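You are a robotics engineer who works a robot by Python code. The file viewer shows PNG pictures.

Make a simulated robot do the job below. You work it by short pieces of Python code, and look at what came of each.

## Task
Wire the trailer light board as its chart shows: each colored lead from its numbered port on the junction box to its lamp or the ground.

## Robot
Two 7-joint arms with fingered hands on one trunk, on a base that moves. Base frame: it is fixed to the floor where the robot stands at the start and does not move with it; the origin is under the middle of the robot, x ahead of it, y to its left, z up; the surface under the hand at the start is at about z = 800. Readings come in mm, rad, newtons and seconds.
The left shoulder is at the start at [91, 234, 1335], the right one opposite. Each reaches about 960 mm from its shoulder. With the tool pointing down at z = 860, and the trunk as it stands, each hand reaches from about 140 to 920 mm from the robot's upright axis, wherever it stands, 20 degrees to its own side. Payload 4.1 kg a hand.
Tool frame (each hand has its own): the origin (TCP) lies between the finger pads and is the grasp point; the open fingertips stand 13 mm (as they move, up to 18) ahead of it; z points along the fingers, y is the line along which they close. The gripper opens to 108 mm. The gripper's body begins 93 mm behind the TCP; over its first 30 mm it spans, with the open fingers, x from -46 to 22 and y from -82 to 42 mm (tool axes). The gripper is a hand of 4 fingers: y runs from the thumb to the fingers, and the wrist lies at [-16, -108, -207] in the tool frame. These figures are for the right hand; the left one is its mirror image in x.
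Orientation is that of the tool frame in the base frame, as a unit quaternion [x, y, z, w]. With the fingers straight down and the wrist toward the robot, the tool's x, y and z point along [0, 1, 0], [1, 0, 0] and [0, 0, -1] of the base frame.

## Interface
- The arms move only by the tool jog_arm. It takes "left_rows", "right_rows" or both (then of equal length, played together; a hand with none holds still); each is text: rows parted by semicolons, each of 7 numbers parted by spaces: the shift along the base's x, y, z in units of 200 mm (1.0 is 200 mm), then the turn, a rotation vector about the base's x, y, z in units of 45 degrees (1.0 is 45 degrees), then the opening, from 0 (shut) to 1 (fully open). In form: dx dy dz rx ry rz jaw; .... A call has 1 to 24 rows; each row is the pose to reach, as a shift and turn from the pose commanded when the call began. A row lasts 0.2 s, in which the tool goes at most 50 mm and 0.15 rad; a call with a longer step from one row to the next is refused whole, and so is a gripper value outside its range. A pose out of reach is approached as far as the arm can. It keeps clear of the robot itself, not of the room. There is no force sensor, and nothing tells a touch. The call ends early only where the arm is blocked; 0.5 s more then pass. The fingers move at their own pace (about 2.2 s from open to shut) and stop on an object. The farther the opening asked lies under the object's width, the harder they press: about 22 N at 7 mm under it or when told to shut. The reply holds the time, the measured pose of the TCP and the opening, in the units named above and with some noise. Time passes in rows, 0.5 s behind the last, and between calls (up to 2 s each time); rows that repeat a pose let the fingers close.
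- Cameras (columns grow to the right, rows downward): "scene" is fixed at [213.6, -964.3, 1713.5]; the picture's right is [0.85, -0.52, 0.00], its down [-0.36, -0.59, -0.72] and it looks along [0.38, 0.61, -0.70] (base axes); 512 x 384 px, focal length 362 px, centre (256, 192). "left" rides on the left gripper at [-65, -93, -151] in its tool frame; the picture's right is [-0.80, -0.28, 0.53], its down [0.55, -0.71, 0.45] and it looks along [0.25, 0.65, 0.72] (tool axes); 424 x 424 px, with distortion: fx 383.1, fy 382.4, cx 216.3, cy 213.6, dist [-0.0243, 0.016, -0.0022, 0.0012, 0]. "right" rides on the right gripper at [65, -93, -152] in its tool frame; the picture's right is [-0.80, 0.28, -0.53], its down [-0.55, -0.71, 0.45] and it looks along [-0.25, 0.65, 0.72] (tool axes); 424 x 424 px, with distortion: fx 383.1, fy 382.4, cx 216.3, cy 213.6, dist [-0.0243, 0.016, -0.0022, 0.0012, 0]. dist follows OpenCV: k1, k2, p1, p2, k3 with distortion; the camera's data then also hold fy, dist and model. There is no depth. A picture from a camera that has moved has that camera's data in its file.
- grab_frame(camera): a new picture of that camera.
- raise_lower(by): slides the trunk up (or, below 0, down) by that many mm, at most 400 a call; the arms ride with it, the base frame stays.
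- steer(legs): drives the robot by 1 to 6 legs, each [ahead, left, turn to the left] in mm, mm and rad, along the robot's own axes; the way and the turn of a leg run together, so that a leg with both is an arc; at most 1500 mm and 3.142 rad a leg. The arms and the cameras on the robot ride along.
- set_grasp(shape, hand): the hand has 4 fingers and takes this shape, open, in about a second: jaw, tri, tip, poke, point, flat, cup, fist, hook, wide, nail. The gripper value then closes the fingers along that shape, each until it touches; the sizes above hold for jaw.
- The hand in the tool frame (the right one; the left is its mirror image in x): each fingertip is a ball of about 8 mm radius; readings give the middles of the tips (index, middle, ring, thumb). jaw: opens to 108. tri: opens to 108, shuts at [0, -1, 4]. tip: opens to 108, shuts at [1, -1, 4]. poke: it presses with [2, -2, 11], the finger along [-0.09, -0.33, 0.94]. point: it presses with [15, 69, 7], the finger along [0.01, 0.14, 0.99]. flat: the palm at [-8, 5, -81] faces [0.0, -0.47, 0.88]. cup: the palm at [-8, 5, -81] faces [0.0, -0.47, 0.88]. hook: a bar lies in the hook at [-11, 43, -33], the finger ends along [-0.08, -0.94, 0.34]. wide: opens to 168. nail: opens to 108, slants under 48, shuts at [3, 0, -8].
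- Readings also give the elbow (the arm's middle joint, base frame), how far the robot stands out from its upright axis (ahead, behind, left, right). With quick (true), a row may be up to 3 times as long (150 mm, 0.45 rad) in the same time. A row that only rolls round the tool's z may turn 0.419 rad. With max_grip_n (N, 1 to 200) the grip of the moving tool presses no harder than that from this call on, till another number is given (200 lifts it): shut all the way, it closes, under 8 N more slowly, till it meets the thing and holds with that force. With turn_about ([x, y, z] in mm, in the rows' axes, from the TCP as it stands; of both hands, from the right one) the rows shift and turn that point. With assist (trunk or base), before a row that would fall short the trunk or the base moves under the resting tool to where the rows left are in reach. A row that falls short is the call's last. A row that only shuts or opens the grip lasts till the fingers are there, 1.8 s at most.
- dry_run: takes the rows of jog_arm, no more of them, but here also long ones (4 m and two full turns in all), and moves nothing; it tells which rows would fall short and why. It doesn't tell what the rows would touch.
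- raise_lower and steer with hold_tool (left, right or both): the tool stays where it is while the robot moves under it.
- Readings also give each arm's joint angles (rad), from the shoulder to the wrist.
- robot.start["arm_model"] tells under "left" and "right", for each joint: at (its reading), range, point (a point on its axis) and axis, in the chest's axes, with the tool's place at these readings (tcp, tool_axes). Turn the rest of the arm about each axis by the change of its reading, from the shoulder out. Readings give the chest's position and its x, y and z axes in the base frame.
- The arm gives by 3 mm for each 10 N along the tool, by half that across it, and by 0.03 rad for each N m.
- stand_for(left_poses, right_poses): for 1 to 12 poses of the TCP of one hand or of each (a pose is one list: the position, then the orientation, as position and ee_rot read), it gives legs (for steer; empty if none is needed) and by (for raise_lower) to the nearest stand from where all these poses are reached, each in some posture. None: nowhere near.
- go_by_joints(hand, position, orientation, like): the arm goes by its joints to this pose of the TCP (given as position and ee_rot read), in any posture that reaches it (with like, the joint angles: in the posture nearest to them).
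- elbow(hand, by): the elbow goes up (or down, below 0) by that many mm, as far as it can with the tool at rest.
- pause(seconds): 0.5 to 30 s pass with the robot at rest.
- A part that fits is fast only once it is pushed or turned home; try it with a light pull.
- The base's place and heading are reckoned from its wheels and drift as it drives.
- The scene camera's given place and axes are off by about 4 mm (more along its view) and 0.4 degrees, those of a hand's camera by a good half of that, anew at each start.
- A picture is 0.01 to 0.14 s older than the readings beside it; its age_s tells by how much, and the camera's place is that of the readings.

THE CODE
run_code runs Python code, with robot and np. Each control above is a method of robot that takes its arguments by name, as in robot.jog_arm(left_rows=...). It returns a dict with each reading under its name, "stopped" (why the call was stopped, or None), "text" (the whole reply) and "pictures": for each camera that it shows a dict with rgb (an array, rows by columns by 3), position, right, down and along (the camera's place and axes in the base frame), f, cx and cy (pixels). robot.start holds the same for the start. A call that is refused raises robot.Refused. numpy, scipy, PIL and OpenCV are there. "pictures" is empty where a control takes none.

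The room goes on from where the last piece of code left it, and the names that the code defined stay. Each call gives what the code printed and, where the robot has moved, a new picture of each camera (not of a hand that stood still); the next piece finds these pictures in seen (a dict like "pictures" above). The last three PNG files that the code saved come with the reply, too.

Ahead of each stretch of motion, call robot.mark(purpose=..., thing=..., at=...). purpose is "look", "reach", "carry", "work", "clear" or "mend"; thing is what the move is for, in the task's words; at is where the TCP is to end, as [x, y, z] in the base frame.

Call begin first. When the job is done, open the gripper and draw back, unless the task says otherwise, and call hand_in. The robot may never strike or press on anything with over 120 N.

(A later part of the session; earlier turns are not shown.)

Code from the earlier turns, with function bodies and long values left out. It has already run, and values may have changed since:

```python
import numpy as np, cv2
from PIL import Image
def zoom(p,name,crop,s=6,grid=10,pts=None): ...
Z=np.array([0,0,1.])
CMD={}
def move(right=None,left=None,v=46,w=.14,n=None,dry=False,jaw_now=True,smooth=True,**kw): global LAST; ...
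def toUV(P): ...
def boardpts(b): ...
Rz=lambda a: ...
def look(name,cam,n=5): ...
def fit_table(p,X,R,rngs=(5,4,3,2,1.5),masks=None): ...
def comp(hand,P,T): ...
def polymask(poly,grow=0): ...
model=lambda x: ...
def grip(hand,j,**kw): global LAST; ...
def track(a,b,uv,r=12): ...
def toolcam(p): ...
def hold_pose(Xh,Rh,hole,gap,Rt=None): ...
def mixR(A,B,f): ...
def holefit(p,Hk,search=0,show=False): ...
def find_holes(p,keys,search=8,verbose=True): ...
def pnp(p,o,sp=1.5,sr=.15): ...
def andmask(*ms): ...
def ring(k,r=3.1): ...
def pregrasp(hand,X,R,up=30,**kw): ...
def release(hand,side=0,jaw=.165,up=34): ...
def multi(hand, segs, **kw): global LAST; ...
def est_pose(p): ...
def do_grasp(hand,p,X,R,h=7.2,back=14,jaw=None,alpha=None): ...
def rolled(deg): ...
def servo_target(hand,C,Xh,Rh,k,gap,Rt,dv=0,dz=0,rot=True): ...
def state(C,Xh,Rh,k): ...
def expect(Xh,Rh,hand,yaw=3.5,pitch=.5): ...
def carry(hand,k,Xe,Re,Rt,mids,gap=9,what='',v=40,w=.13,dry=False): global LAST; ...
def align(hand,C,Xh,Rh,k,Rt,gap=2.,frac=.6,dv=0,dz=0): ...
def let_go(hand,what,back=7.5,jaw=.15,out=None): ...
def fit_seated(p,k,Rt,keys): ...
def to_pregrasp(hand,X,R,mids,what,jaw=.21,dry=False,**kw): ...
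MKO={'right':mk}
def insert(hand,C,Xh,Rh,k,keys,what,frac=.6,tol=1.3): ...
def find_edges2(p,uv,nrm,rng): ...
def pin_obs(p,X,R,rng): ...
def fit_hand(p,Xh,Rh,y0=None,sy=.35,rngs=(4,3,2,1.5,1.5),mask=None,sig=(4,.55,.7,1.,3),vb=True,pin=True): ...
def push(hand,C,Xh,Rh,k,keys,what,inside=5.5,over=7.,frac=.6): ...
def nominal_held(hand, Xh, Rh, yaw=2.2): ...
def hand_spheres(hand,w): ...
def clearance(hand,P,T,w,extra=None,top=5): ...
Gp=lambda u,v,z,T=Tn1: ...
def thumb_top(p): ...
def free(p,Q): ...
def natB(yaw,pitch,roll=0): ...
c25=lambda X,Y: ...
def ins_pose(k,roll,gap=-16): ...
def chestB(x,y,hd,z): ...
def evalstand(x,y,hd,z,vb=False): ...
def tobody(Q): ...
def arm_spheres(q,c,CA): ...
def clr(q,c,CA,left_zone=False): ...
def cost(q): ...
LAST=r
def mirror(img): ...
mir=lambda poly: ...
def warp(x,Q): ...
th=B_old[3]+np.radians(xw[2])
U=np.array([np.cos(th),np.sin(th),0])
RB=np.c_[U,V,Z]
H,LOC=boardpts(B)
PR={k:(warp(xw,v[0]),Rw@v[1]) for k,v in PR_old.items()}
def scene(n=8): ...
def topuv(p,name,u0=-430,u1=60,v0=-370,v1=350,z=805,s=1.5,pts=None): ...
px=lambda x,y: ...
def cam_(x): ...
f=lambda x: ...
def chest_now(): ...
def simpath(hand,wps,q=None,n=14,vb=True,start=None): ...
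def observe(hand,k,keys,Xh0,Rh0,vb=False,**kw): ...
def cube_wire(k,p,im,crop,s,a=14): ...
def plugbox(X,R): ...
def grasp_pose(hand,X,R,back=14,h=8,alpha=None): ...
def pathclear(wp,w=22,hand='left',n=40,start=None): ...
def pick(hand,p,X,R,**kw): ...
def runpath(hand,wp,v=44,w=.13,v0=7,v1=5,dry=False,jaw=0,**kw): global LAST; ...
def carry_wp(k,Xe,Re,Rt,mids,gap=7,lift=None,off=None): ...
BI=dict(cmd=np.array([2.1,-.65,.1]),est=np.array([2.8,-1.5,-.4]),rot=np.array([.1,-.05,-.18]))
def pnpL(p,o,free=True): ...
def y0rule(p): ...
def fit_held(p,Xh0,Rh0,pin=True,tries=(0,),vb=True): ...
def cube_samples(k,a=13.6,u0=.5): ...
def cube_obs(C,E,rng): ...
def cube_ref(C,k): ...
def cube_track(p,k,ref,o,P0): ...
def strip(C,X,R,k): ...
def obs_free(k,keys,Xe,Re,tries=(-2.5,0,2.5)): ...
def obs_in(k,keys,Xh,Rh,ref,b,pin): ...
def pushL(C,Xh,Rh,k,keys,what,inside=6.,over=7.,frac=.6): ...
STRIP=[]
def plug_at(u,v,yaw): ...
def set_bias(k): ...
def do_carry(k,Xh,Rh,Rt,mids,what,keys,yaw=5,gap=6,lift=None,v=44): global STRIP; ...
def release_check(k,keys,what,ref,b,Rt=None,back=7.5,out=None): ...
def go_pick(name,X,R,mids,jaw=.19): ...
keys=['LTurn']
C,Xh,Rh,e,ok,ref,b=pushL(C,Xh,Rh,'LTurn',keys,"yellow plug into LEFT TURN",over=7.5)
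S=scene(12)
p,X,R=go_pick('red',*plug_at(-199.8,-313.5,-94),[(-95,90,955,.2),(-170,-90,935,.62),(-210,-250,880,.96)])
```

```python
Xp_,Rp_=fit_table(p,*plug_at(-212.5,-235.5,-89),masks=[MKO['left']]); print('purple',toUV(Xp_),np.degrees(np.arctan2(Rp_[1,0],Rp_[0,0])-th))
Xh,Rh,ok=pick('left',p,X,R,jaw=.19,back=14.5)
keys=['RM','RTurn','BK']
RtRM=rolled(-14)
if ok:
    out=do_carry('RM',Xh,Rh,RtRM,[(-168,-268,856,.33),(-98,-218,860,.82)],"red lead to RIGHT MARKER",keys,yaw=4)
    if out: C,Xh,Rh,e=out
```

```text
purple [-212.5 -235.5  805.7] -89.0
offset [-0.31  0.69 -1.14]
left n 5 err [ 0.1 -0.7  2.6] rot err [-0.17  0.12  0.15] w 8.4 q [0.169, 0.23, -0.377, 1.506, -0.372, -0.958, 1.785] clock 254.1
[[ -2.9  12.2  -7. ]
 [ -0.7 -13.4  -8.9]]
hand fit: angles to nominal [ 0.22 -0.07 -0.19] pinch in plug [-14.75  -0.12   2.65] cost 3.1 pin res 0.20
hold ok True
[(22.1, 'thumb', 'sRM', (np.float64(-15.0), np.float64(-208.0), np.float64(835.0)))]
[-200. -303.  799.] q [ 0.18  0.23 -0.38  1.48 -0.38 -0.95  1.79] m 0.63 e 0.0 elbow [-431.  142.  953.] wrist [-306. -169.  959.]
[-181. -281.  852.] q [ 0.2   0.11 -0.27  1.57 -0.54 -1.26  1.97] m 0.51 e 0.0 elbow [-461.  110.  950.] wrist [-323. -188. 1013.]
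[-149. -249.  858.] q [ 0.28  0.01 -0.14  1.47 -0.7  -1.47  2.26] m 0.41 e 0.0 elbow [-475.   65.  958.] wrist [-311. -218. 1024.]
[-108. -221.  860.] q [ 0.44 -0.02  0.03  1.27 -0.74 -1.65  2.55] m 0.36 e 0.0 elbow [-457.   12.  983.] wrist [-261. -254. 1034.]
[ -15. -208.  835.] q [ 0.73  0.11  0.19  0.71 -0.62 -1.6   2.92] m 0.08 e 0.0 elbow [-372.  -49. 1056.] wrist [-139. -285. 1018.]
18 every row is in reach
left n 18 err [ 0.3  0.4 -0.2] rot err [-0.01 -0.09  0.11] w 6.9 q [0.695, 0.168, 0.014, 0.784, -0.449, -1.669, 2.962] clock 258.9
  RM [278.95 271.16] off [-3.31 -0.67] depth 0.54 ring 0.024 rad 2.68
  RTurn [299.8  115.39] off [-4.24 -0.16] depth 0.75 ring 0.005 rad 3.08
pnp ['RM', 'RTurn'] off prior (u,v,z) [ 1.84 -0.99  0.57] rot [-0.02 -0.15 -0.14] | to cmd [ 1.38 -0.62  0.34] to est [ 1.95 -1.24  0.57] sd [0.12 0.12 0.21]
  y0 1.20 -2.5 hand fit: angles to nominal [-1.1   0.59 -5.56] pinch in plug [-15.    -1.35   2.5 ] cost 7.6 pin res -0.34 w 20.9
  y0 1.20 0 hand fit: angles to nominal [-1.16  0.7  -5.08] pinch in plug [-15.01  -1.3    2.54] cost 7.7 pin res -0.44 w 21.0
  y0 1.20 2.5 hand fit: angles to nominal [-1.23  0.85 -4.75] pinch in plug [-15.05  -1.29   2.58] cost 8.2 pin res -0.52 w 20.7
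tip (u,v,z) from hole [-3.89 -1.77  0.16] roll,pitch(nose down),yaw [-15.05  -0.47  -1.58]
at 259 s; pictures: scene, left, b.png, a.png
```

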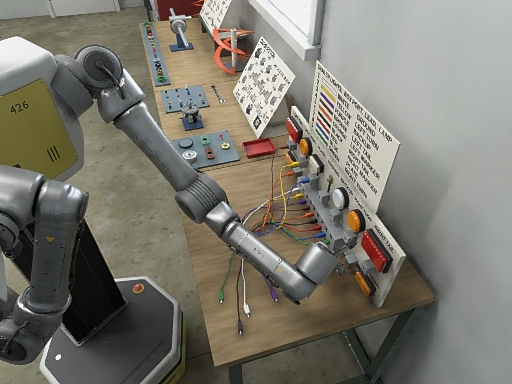

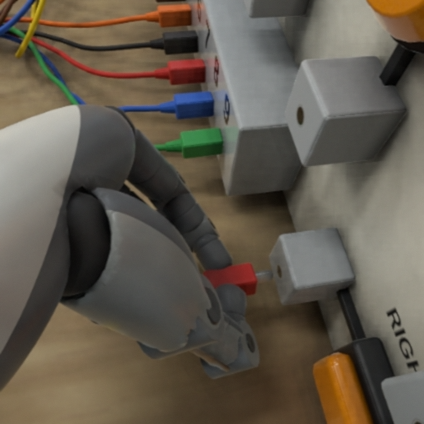

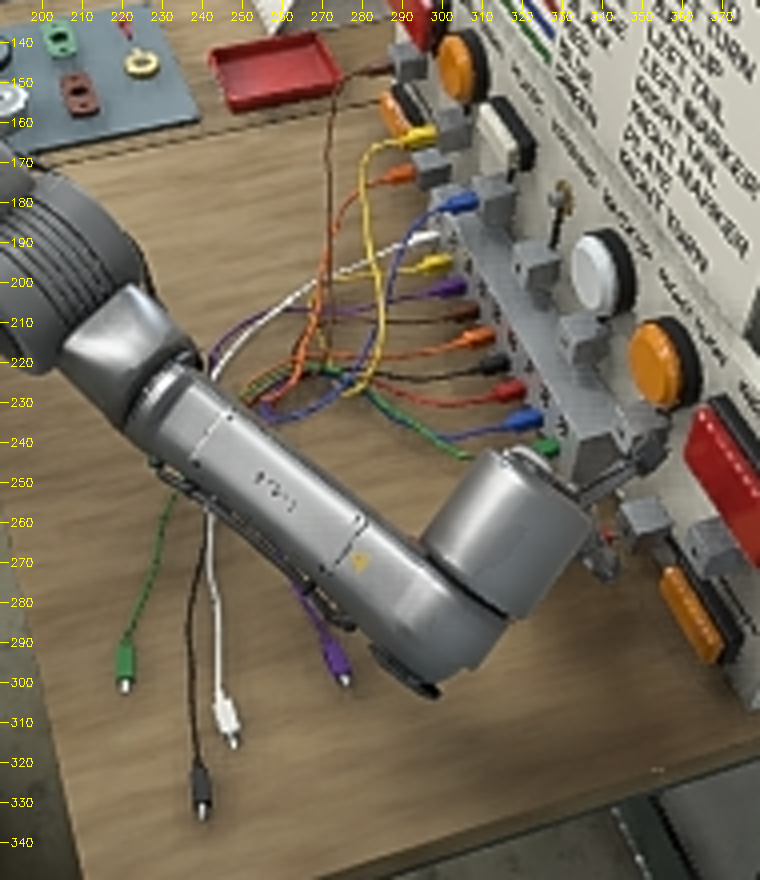

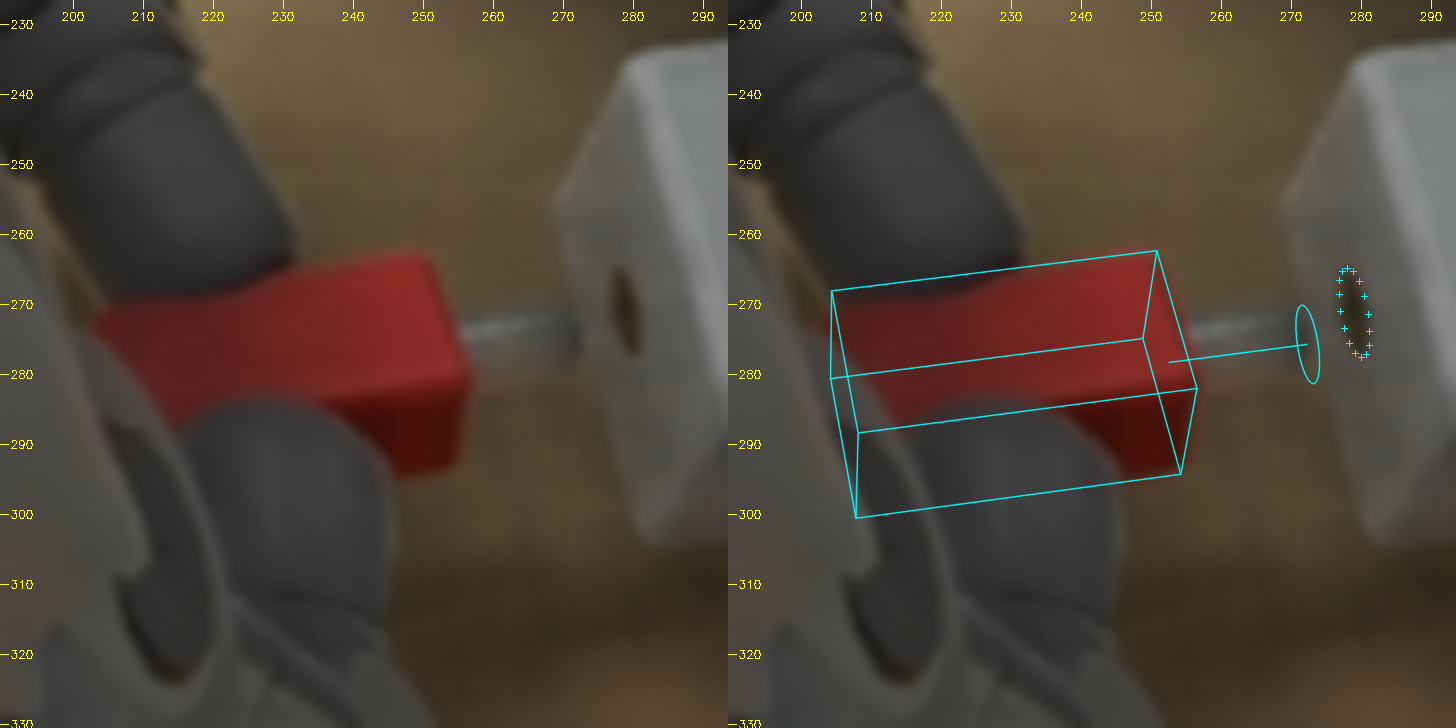

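```python
P,T=align('left',C,Xh,Rh,'RM',None,gap=0,frac=.6)
wp=[(P-1.2*U,T,0),(P+6*U,T,0),(P+21*U,T,0)]
r=move(left=wp,v=3.6,dry=True); simpath('left',wp,n=3); print(LAST['left_elbow'],toUV(LAST['left_elbow']),LAST['chest position'],LAST["left joints allow a turn about the tool's z of"])
```

```text
9 rows: every row is in reach
left fingertips at the last pose, as now bent (base frame): [[736.0, -596.0, 840.0], [694.0, -592.0, 882.0], [675.0, -591.0, 879.0], [730.0, -617.0, 846.0]]
[ -15. -208.  835.] q [ 0.7   0.17  0.01  0.76 -0.45 -1.66  2.97] m 0.04 e 0.0 elbow [-359.  -34. 1050.] wrist [-139. -285. 1018.]
[  -9. -206.  835.] q [ 0.72  0.18  0.02  0.72 -0.43 -1.65  2.98] m 0.02 e 0.0 elbow [-354.  -38. 1057.] wrist [-131. -286. 1018.]
[   0. -207.  835.] q [ 0.75  0.19  0.01  0.67 -0.42 -1.62  2.98] m 0.02 e 0.0 elbow [-347.  -43. 1065.] wrist [-121. -286. 1018.]
[  10. -207.  835.] q [ 0.77  0.21  0.01  0.62 -0.41 -1.59  2.99] m 0.02 e 0.0 elbow [-341.  -47. 1073.] wrist [-112. -286. 1018.]
[426.9, -337.9, 1049.0] [-362.8   -32.14 1049.  ] [63.2, -94.2, 1318.3] [6.283, -0.175]
at 259 s; pictures: scene
```

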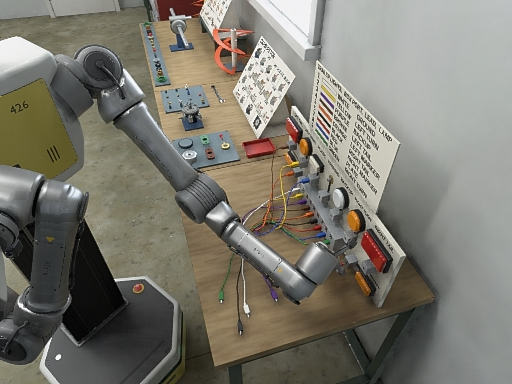

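```python
keys=['RM','RTurn']
C,Xh,Rh,e,ok,ref,b=pushL(C,Xh,Rh,'RM',keys,"red plug into RIGHT MARKER",over=7.5); print(ok)
```

```text
tip (u,v,z) from hole [-3.89 -1.77  0.16] roll,pitch(nose down),yaw [-15.05  -0.47  -1.58]
left n 4 err [-1.4  0.4  1.1] rot err [ 0.24 -0.35  0.1 ] w 8.9 q [0.721, 0.182, 0.019, 0.728, -0.438, -1.648, 2.976] clock 260.2
cube track ['RTurn'] off prior [ 0.64 -0.57  0.28] cost 7.4 w 41.4
  y0 1.84 0 hand fit: angles to nominal [-1.11  0.65 -4.57] pinch in plug [-14.48  -1.7    2.7 ] cost 2.1 pin res 0.26 w 20.2
tip (u,v,z) from hole [ 3.55  0.24 -0.32] roll,pitch(nose down),yaw [-14.83  -0.04   0.24]
left n 4 err [-5.4  1.3  0.5] rot err [ 0.24 -0.35  0.1 ] w 8.8 q [0.744, 0.192, 0.017, 0.681, -0.426, -1.623, 2.979]
cube track ['RTurn'] off prior [ 0.02 -0.18  0.45] cost 6.2 w 38.1
  y0 1.85 0 hand fit: angles to nominal [-1.43  0.91 -3.64] pinch in plug [-13.42  -1.81   2.92] cost 3.4 pin res 0.77 w 17.2
tip (u,v,z) from hole [ 9.27  0.45 -0.67] roll,pitch(nose down),yaw [-15.09   0.52   1.08]
True
at 262 s; pictures: scene, left, a.png
```

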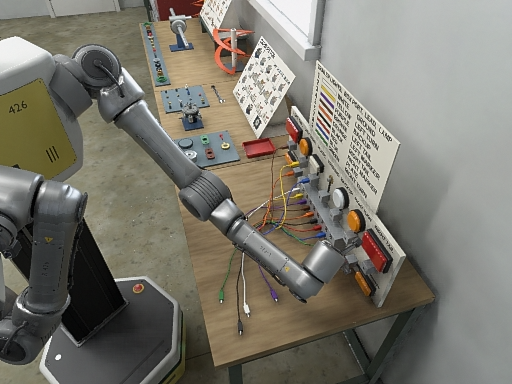

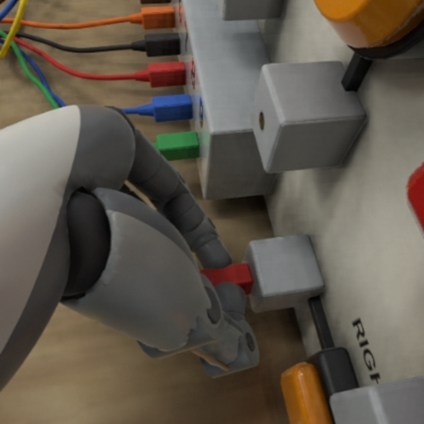

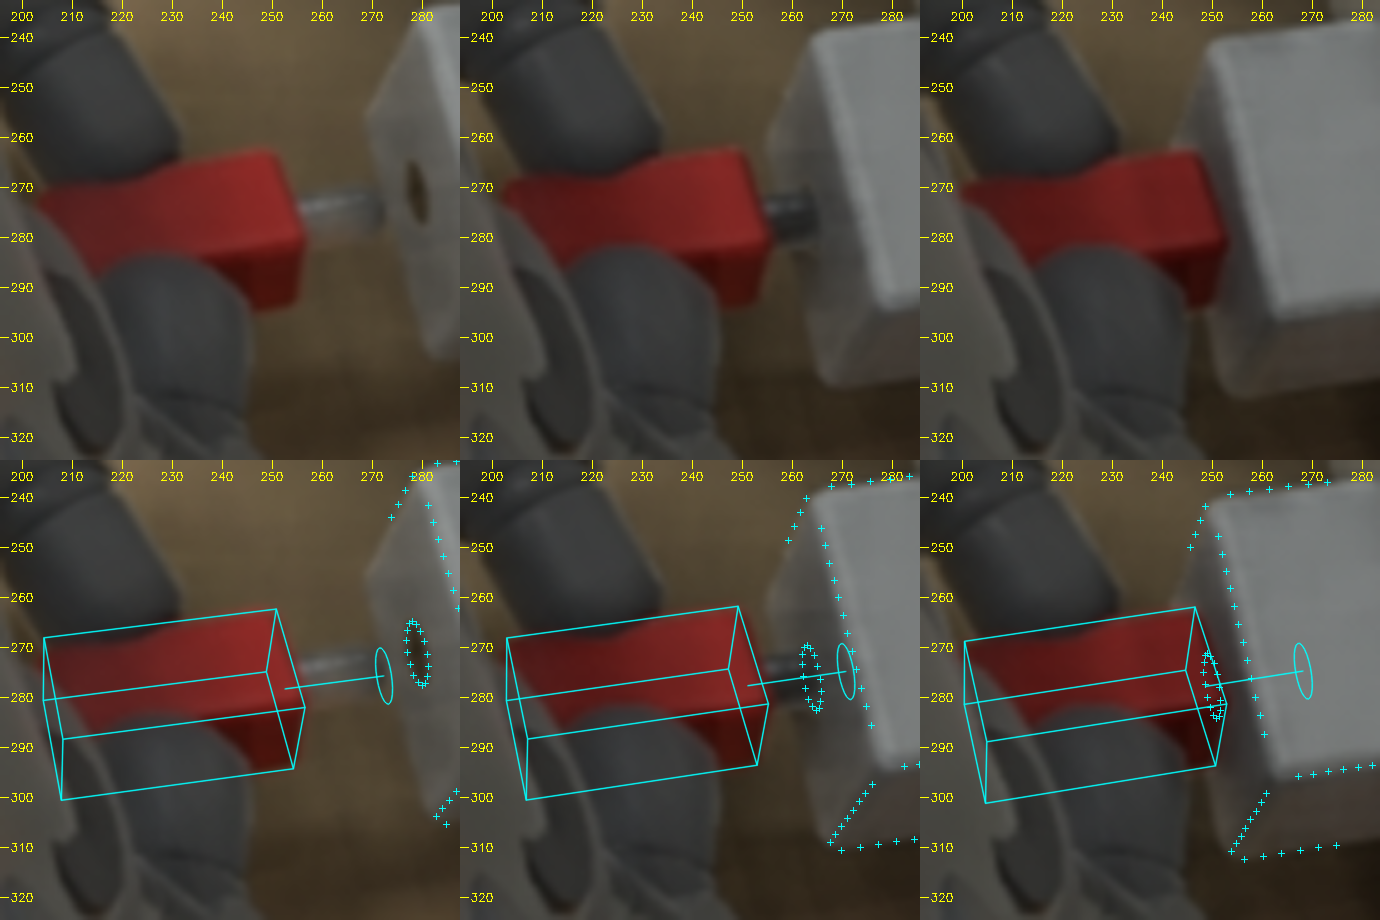

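```python
def set_bias(k):
    f=(LOC[k][1]+260)/(240+260)
    BI['cmd']=f*np.array([2.2,-.5,0])+(1-f)*np.array([1.2,-.6,.1]); BI['est']=f*np.array([3.3,-2.3,-.4])+(1-f)*np.array([1.9,-1.3,.3])
im1=zoom(S,None,(225,200,285,290),11,10)
Image.fromarray(im1).save('a.png')
topuv(S,'b.png',-400,40,-350,300,z=803,s=1.7)
```

```text
at 262 s; pictures: a.png, b.png
```

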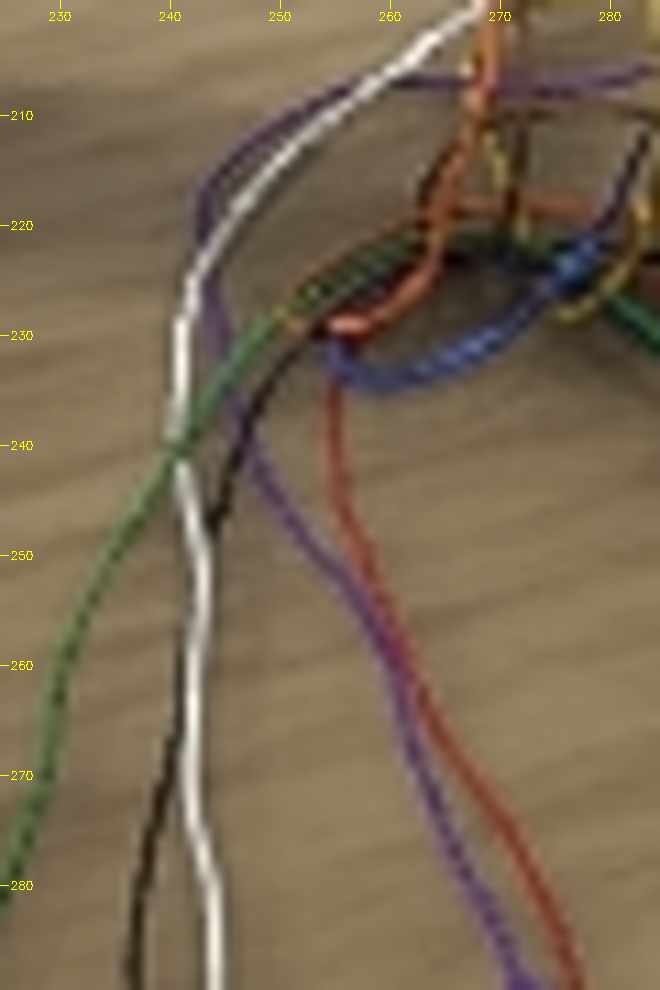

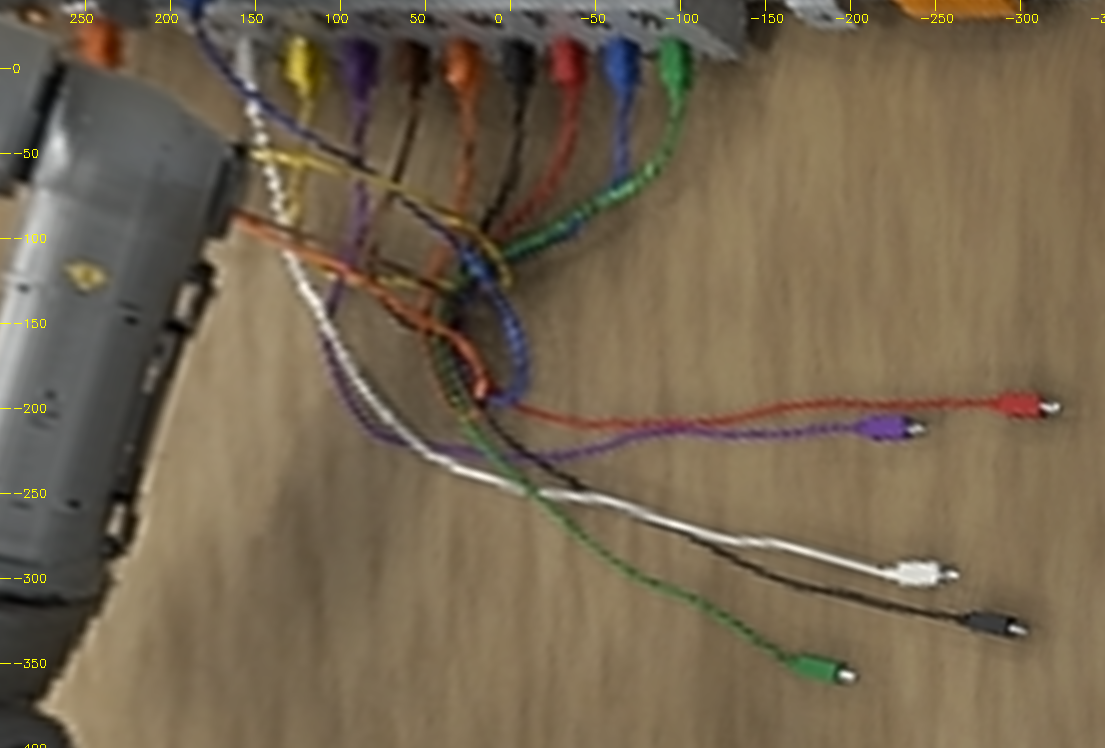

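```python
P,T,_=CMD['left']; print(clearance('left',P-23*U+30*Z,T,17,top=3))
release_check('RM',keys,"red plug in RIGHT MARKER",ref,b,Rt=rolled(-15),back=7)
DY=3
out=go_pick('green',*plug_at(-356.5,-195.5,-102),[(-140,-205,890,.38),(-290,-190,880,.88)])
if out: p,X,R=out
```

```text
[(29.1, 'index', 'sRM'), (30.8, 'index', 'jbox'), (30.9, 'thumb', 'sRM')]
left n 7 err [-0.9  1.   1. ] rot err [ 0.17 -0.26 -0.06] w 16.8 q [0.688, 0.166, 0.037, 0.885, -0.469, -1.754, 2.915] clock 264.3
cube track ['RTurn'] off prior [ 1.17 -1.19  0.1 ] cost 10.3 w 37.6
[(29.3, 'index', 'sRM', (np.float64(-17.0), np.float64(-207.0), np.float64(865.0))), (35.0, 'index', 'jbox', (np.float64(-26.0), np.float64(-207.0), np.float64(867.0)))]
[ -17. -207.  865.] q [ 0.7   0.17  0.03  0.86 -0.46 -1.75  2.92] m 0.08 e 0.0 elbow [-359.  -33. 1050.] wrist [-139. -286. 1048.]
[-129. -206.  890.] q [ 0.3   0.16 -0.24  1.58 -0.54 -1.74  2.45] m 0.26 e 0.0 elbow [-424.   87.  964.] wrist [-290. -205. 1060.]
[-226. -197.  887.] q [ 0.04  0.32 -0.48  1.95 -0.46 -1.51  2.13] m 0.50 e 0.0 elbow [-431.  207.  951.] wrist [-370. -108. 1048.]
[-370. -182.  831.] q [-0.15  0.46 -0.77  2.04 -0.53 -1.16  1.99] m 0.48 e 0.0 elbow [-439.  299.  966.] wrist [-457.  -35.  991.]
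16 rows: every row is in reach
left fingertips at the last pose, as now bent (base frame): [[393.0, -484.0, 838.0], [389.0, -444.0, 868.0], [394.0, -425.0, 865.0], [365.0, -469.0, 839.0]]
left n 16 err [-0.2  0.2  1.3] rot err [-0.26  0.03  0.06] w 21.1 q [-0.159, 0.452, -0.75, 2.042, -0.534, -1.148, 1.974]
plug moved [-0.57 -0.09  0.  ] yaw -119.62929674966104 uv [-357.02 -195.74  805.7 ]
at 268 s; pictures: scene, left, b.png, a.png
```

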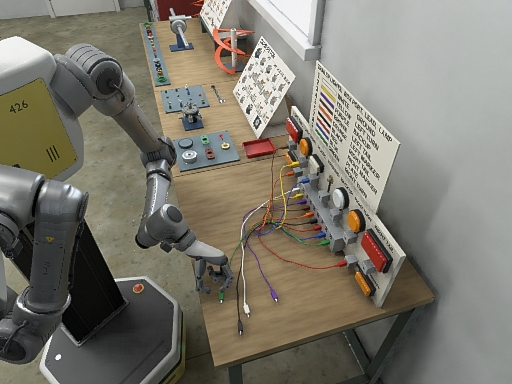

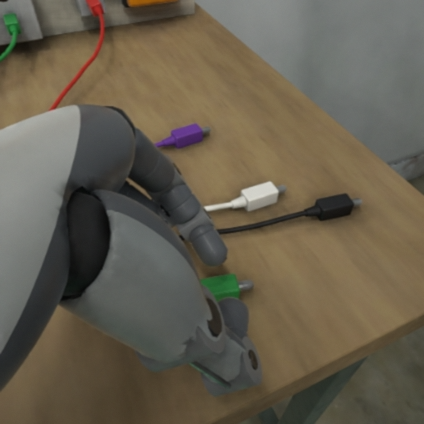

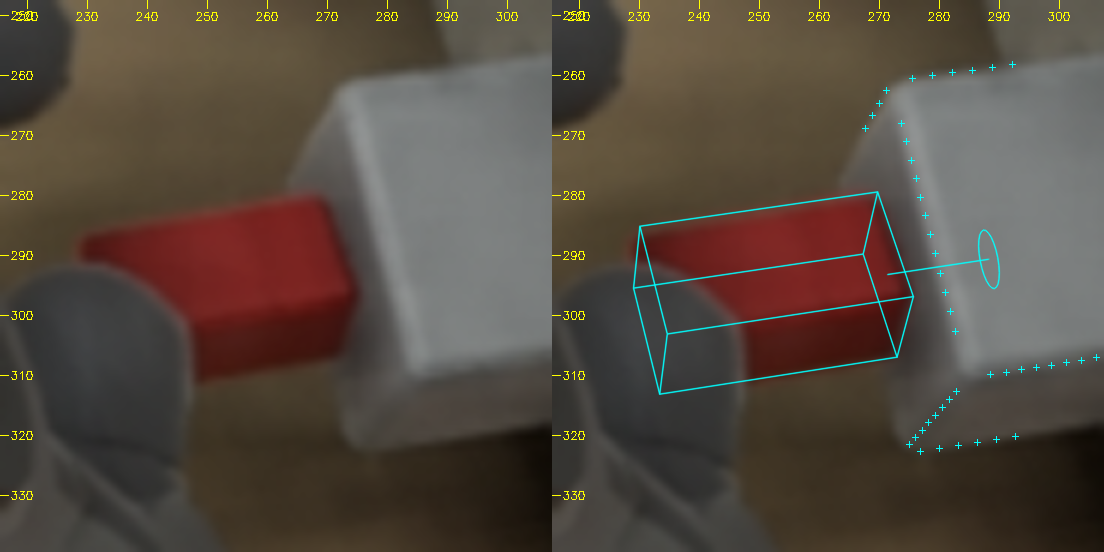

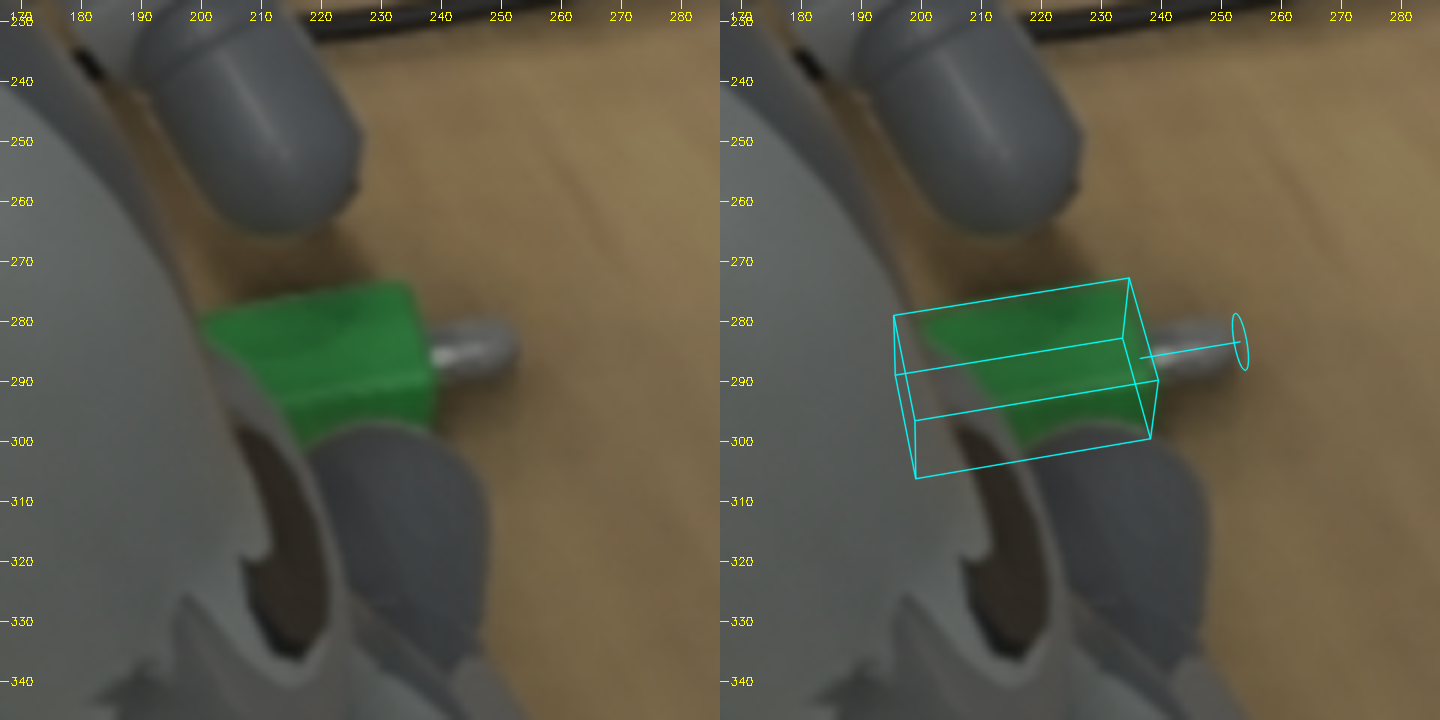

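```python
for n,a_ in dict(white=(-298.3,-255.5,-92),black=(-329,-296,-101),purple=(-212.5,-235.5,-89)).items():
    PR[n]=fit_table(p,*plug_at(*a_),rngs=(4,3,2,1.5)); print(n,toUV(PR[n][0]),np.degrees(np.arctan2(PR[n][1][1,0],PR[n][1][0,0])-th))
Xh,Rh,ok=pick('left',p,X,R,jaw=.19,back=14.5)
set_bias('RTurn'); Xe,Re=nominal_held('left',Xh,Rh,4)
mids=[(-290,-175,885,.22),(-180,-168,925,.6),(-90,-172,928,.9)]
for ro in (16,22,28):
    WP=carry_wp('RTurn',Xe,Re,rolled(-ro),mids,gap=6,off=-BI['cmd']); WP.append((WP[-1][0]+24*U,WP[-1][1],0))
    print(ro,clearance('left',WP[-1][0]-8*U,WP[-1][1],10,top=4)); simpath('left',WP,n=3)
```

```text
white [-298.75 -254.26  805.7 ] -91.1770620991607
black [-329.83 -295.33  805.7 ] -98.92053490674381
purple [-213.15 -234.9   805.7 ] -85.74347718563844
offset [ 0.23 -0.18 -0.24]
left n 5 err [-1.3  0.8  1.6] rot err [-0.07  0.03  0.31] w 9.0 q [-0.152, 0.473, -0.733, 1.943, -0.522, -1.037, 2.009] clock 269.9
[[ -2.6  11.6  -6.8]
 [ -0.8 -14.3  -8.7]]
hand fit: angles to nominal [ 0.42 -0.08 -1.23] pinch in plug [-14.83   0.26   2.52] cost 3.9 pin res 0.20
hold ok True
16 [(8.2, 'thumb', 'sRTurn'), (9.5, 'index', 'sRTurn'), (17.5, 'thumb', 'turn-1'), (24.0, 'index', 'jbox')]
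[-354. -185.  800.] q [-0.14  0.47 -0.74  1.94 -0.51 -1.04  2.  ] m 0.58 e 0.0 elbow [-436.  300.  966.] wrist [-436.  -35.  960.]
[-257. -172.  902.] q [-0.03  0.28 -0.49  2.07 -0.53 -1.57  2.1 ] m 0.44 e 0.0 elbow [-461.  224.  943.] wrist [-401.  -83. 1064.]
[-151. -169.  927.] q [ 0.25  0.13 -0.2   1.77 -0.59 -1.87  2.4 ] m 0.13 e 0.0 elbow [-442.   97.  955.] wrist [-308. -173. 1099.]
[   7. -174.  907.] q [ 0.65  0.22  0.08  1.06 -0.46 -1.81  2.79] m 0.19 e 0.0 elbow [-347.   -6. 1040.] wrist [-117. -245. 1092.]
22 [(8.2, 'thumb', 'sRTurn'), (9.5, 'index', 'sRTurn'), (16.8, 'thumb', 'turn-1'), (22.6, 'index', 'jbox')]
[-354. -185.  800.] q [-0.14  0.47 -0.74  1.94 -0.51 -1.04  2.  ] m 0.58 e 0.0 elbow [-436.  300.  966.] wrist [-436.  -35.  960.]
[-257. -172.  902.] q [-0.04  0.28 -0.48  2.08 -0.5  -1.54  2.12] m 0.43 e 0.0 elbow [-462.  229.  943.] wrist [-397.  -77. 1064.]
[-151. -168.  927.] q [ 0.23  0.12 -0.18  1.81 -0.54 -1.84  2.42] m 0.17 e 0.0 elbow [-446.  105.  952.] wrist [-305. -159. 1103.]
[   7. -175.  907.] q [ 0.61  0.21  0.11  1.15 -0.42 -1.79  2.8 ] m 0.21 e 0.0 elbow [-351.    5. 1030.] wrist [-117. -226. 1099.]
28 [(8.2, 'thumb', 'sRTurn'), (9.5, 'index', 'sRTurn'), (16.2, 'thumb', 'turn-1'), (21.0, 'index', 'jbox')]
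[-354. -185.  800.] q [-0.14  0.47 -0.74  1.94 -0.51 -1.04  2.  ] m 0.58 e 0.0 elbow [-436.  300.  966.] wrist [-436.  -35.  960.]
[-257. -172.  902.] q [-0.06  0.29 -0.46  2.1  -0.47 -1.51  2.14] m 0.42 e 0.0 elbow [-462.  234.  944.] wrist [-393.  -71. 1064.]
[-151. -168.  927.] q [ 0.21  0.12 -0.16  1.86 -0.49 -1.8   2.44] m 0.20 e 0.0 elbow [-450.  113.  950.] wrist [-301. -144. 1104.]
[   7. -175.  907.] q [ 0.58  0.21  0.14  1.24 -0.37 -1.75  2.8 ] m 0.20 e 0.0 elbow [-356.   15. 1021.] wrist [-117. -206. 1104.]
at 270 s; pictures: scene, left, b.png
```

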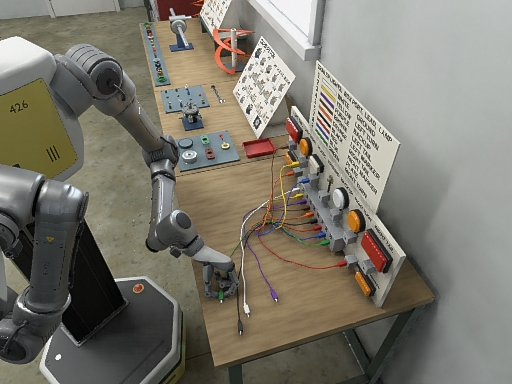

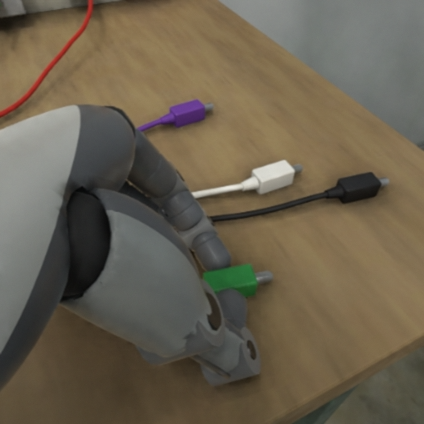

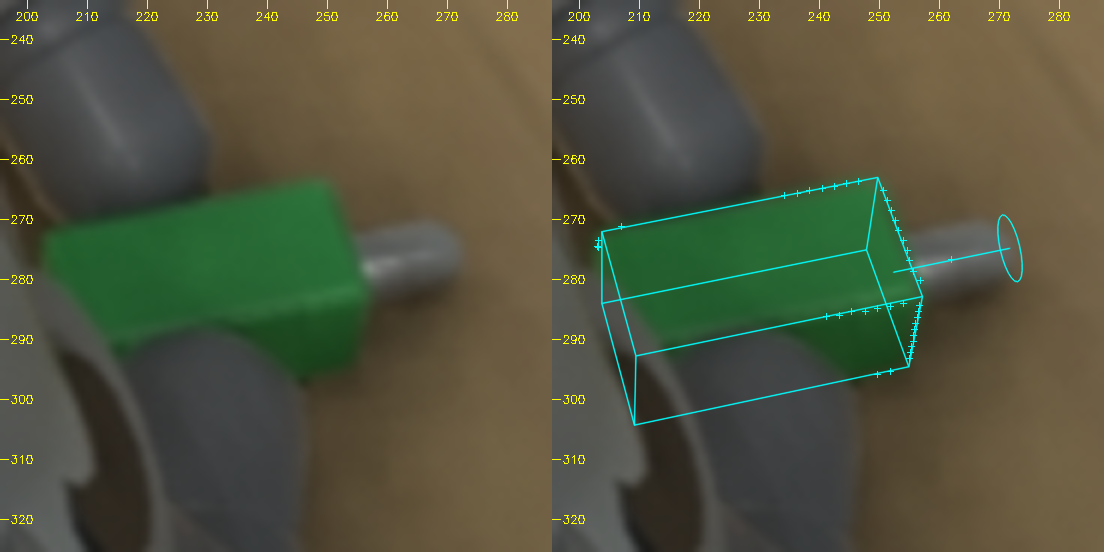

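```python
keys=['RTurn','BK','GND']
out=do_carry('RTurn',Xh,Rh,rolled(-16),mids,"green lead to RIGHT TURN",keys,yaw=4)
if out: C,Xh,Rh,e=out
```

```text
[(24.2, 'thumb', 'sRTurn', (np.float64(-17.0), np.float64(-174.0), np.float64(907.0)))]
[-354. -185.  800.] q [-0.14  0.47 -0.74  1.94 -0.51 -1.04  2.  ] m 0.58 e 0.0 elbow [-436.  300.  966.] wrist [-436.  -35.  960.]
[-287. -175.  887.] q [-0.09  0.34 -0.56  2.09 -0.5  -1.44  2.05] m 0.42 e 0.0 elbow [-455.  255.  949.] wrist [-416.  -63. 1047.]
[-209. -169.  920.] q [ 0.08  0.19 -0.36  1.98 -0.56 -1.73  2.21] m 0.28 e 0.0 elbow [-459.  168.  942.] wrist [-367. -120. 1086.]
[-133. -170.  927.] q [ 0.31  0.11 -0.14  1.69 -0.59 -1.91  2.46] m 0.10 e 0.0 elbow [-435.   76.  963.] wrist [-287. -190. 1103.]
[ -17. -174.  907.] q [ 0.61  0.18  0.08  1.14 -0.49 -1.86  2.78] m 0.15 e 0.0 elbow [-363.   -2. 1027.] wrist [-141. -245. 1092.]
19 every row is in reach
left n 19 err [-1.4 -0.6  0.7] rot err [ 0.06  0.04 -0.06] w 7.9 q [0.602, 0.169, 0.099, 1.159, -0.515, -1.855, 2.768] clock 274.2
  RTurn [284.89 270.74] off [-3.45  0.11] depth 0.52 ring 0.019 rad 2.97
  BK [244.83 126.33] off [-3.22  0.03] depth 0.67 ring 0.030 rad 2.72
  GND [218.68  32.51] off [-3.16 -0.14] depth 0.24 ring 0.029 rad 3.35
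pnp ['RTurn', 'BK', 'GND'] off prior (u,v,z) [-0.69 -0.3   0.42] rot [ 0.02 -0.04 -0.14] | to cmd [ 0.27 -1.17  0.49] to est [ 1.76 -1.08  0.6 ] sd [0.16 0.1  0.37]
  y0 0.93 -2.5 hand fit: angles to nominal [-0.97  0.45 -5.81] pinch in plug [-15.27  -0.63   2.73] cost 5.7 pin res -0.01 w 20.7
  y0 0.93 0 hand fit: angles to nominal [-1.01  0.57 -5.56] pinch in plug [-15.29  -0.59   2.74] cost 5.9 pin res -0.03 w 20.5
  y0 0.93 2.5 hand fit: angles to nominal [-1.02  0.63 -5.44] pinch in plug [-15.29  -0.58   2.74] cost 6.4 pin res -0.04 w 20.5
tip (u,v,z) from hole [-6.65 -2.4   0.5 ] roll,pitch(nose down),yaw [-16.88  -0.47  -1.94]
at 274 s; pictures: scene, left, b.png, a.png
```

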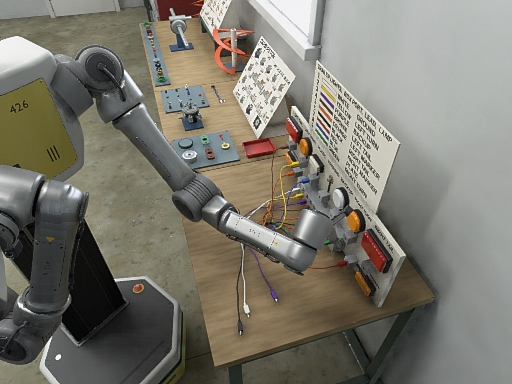

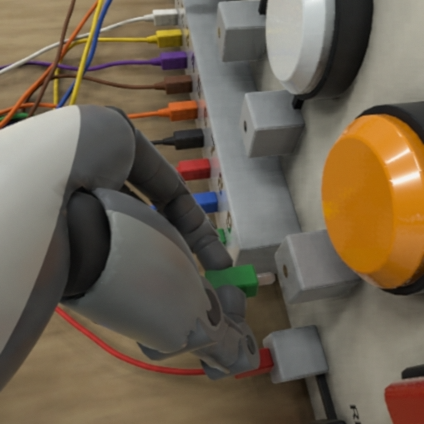

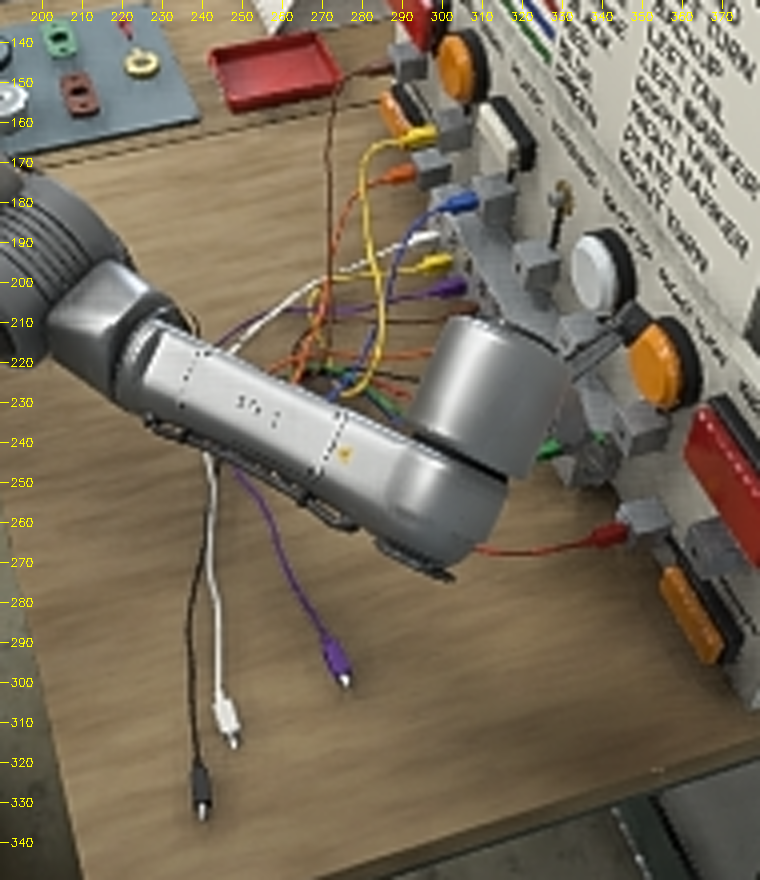

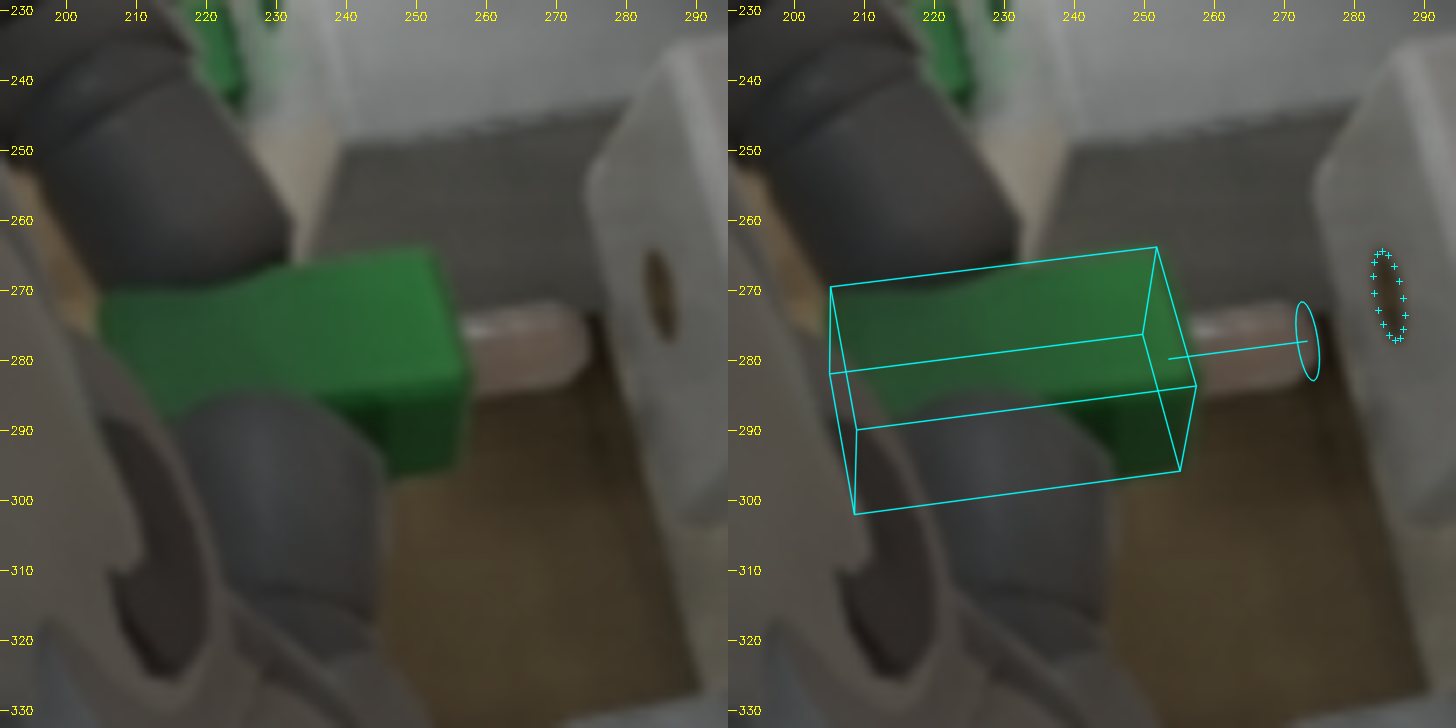

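```python
keys=['RTurn','BK']
C,Xh,Rh,e,ok,ref,b=pushL(C,Xh,Rh,'RTurn',keys,"green plug into RIGHT TURN",over=7.5); print(ok)
S=scene(12); topuv(S,'b.png',-400,40,-350,300,z=805.7,s=1.5,pts=[PR[n][0] for n in('white','black','purple')])
```

```text
tip (u,v,z) from hole [-6.65 -2.4   0.5 ] roll,pitch(nose down),yaw [-16.88  -0.47  -1.94]
left n 5 err [-2.9  0.4  0.8] rot err [ 0.1  -0.37  0.04] w 9.0 q [0.627, 0.185, 0.113, 1.11, -0.508, -1.84, 2.784] clock 275.8
cube track ['BK'] off prior [ 0.1  -0.95 -0.77] cost 5.3 w 36.2
  y0 1.36 0 hand fit: angles to nominal [-1.16  0.63 -6.11] pinch in plug [-14.75  -1.03   3.44] cost 4.6 pin res 0.68 w 19.8
tip (u,v,z) from hole [ 4.32  0.37 -0.89] roll,pitch(nose down),yaw [-16.9   -0.49  -1.05]
left n 4 err [-7.1  1.2  1.3] rot err [ 0.15 -0.23  0.27] w 9.0 q [0.642, 0.195, 0.117, 1.075, -0.499, -1.824, 2.786]
cube track ['BK'] off prior [ 0.62 -0.26 -0.98] cost 8.9 w 34.5
  y0 1.56 0 hand fit: angles to nominal [-1.74  1.01 -5.72] pinch in plug [-13.79  -1.34   3.53] cost 7.0 pin res -0.77 w 18.3
tip (u,v,z) from hole [ 9.86  0.51 -1.55] roll,pitch(nose down),yaw [-17.56   0.07  -0.78]
True
at 277 s; pictures: scene, left, a.png, b.png
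```

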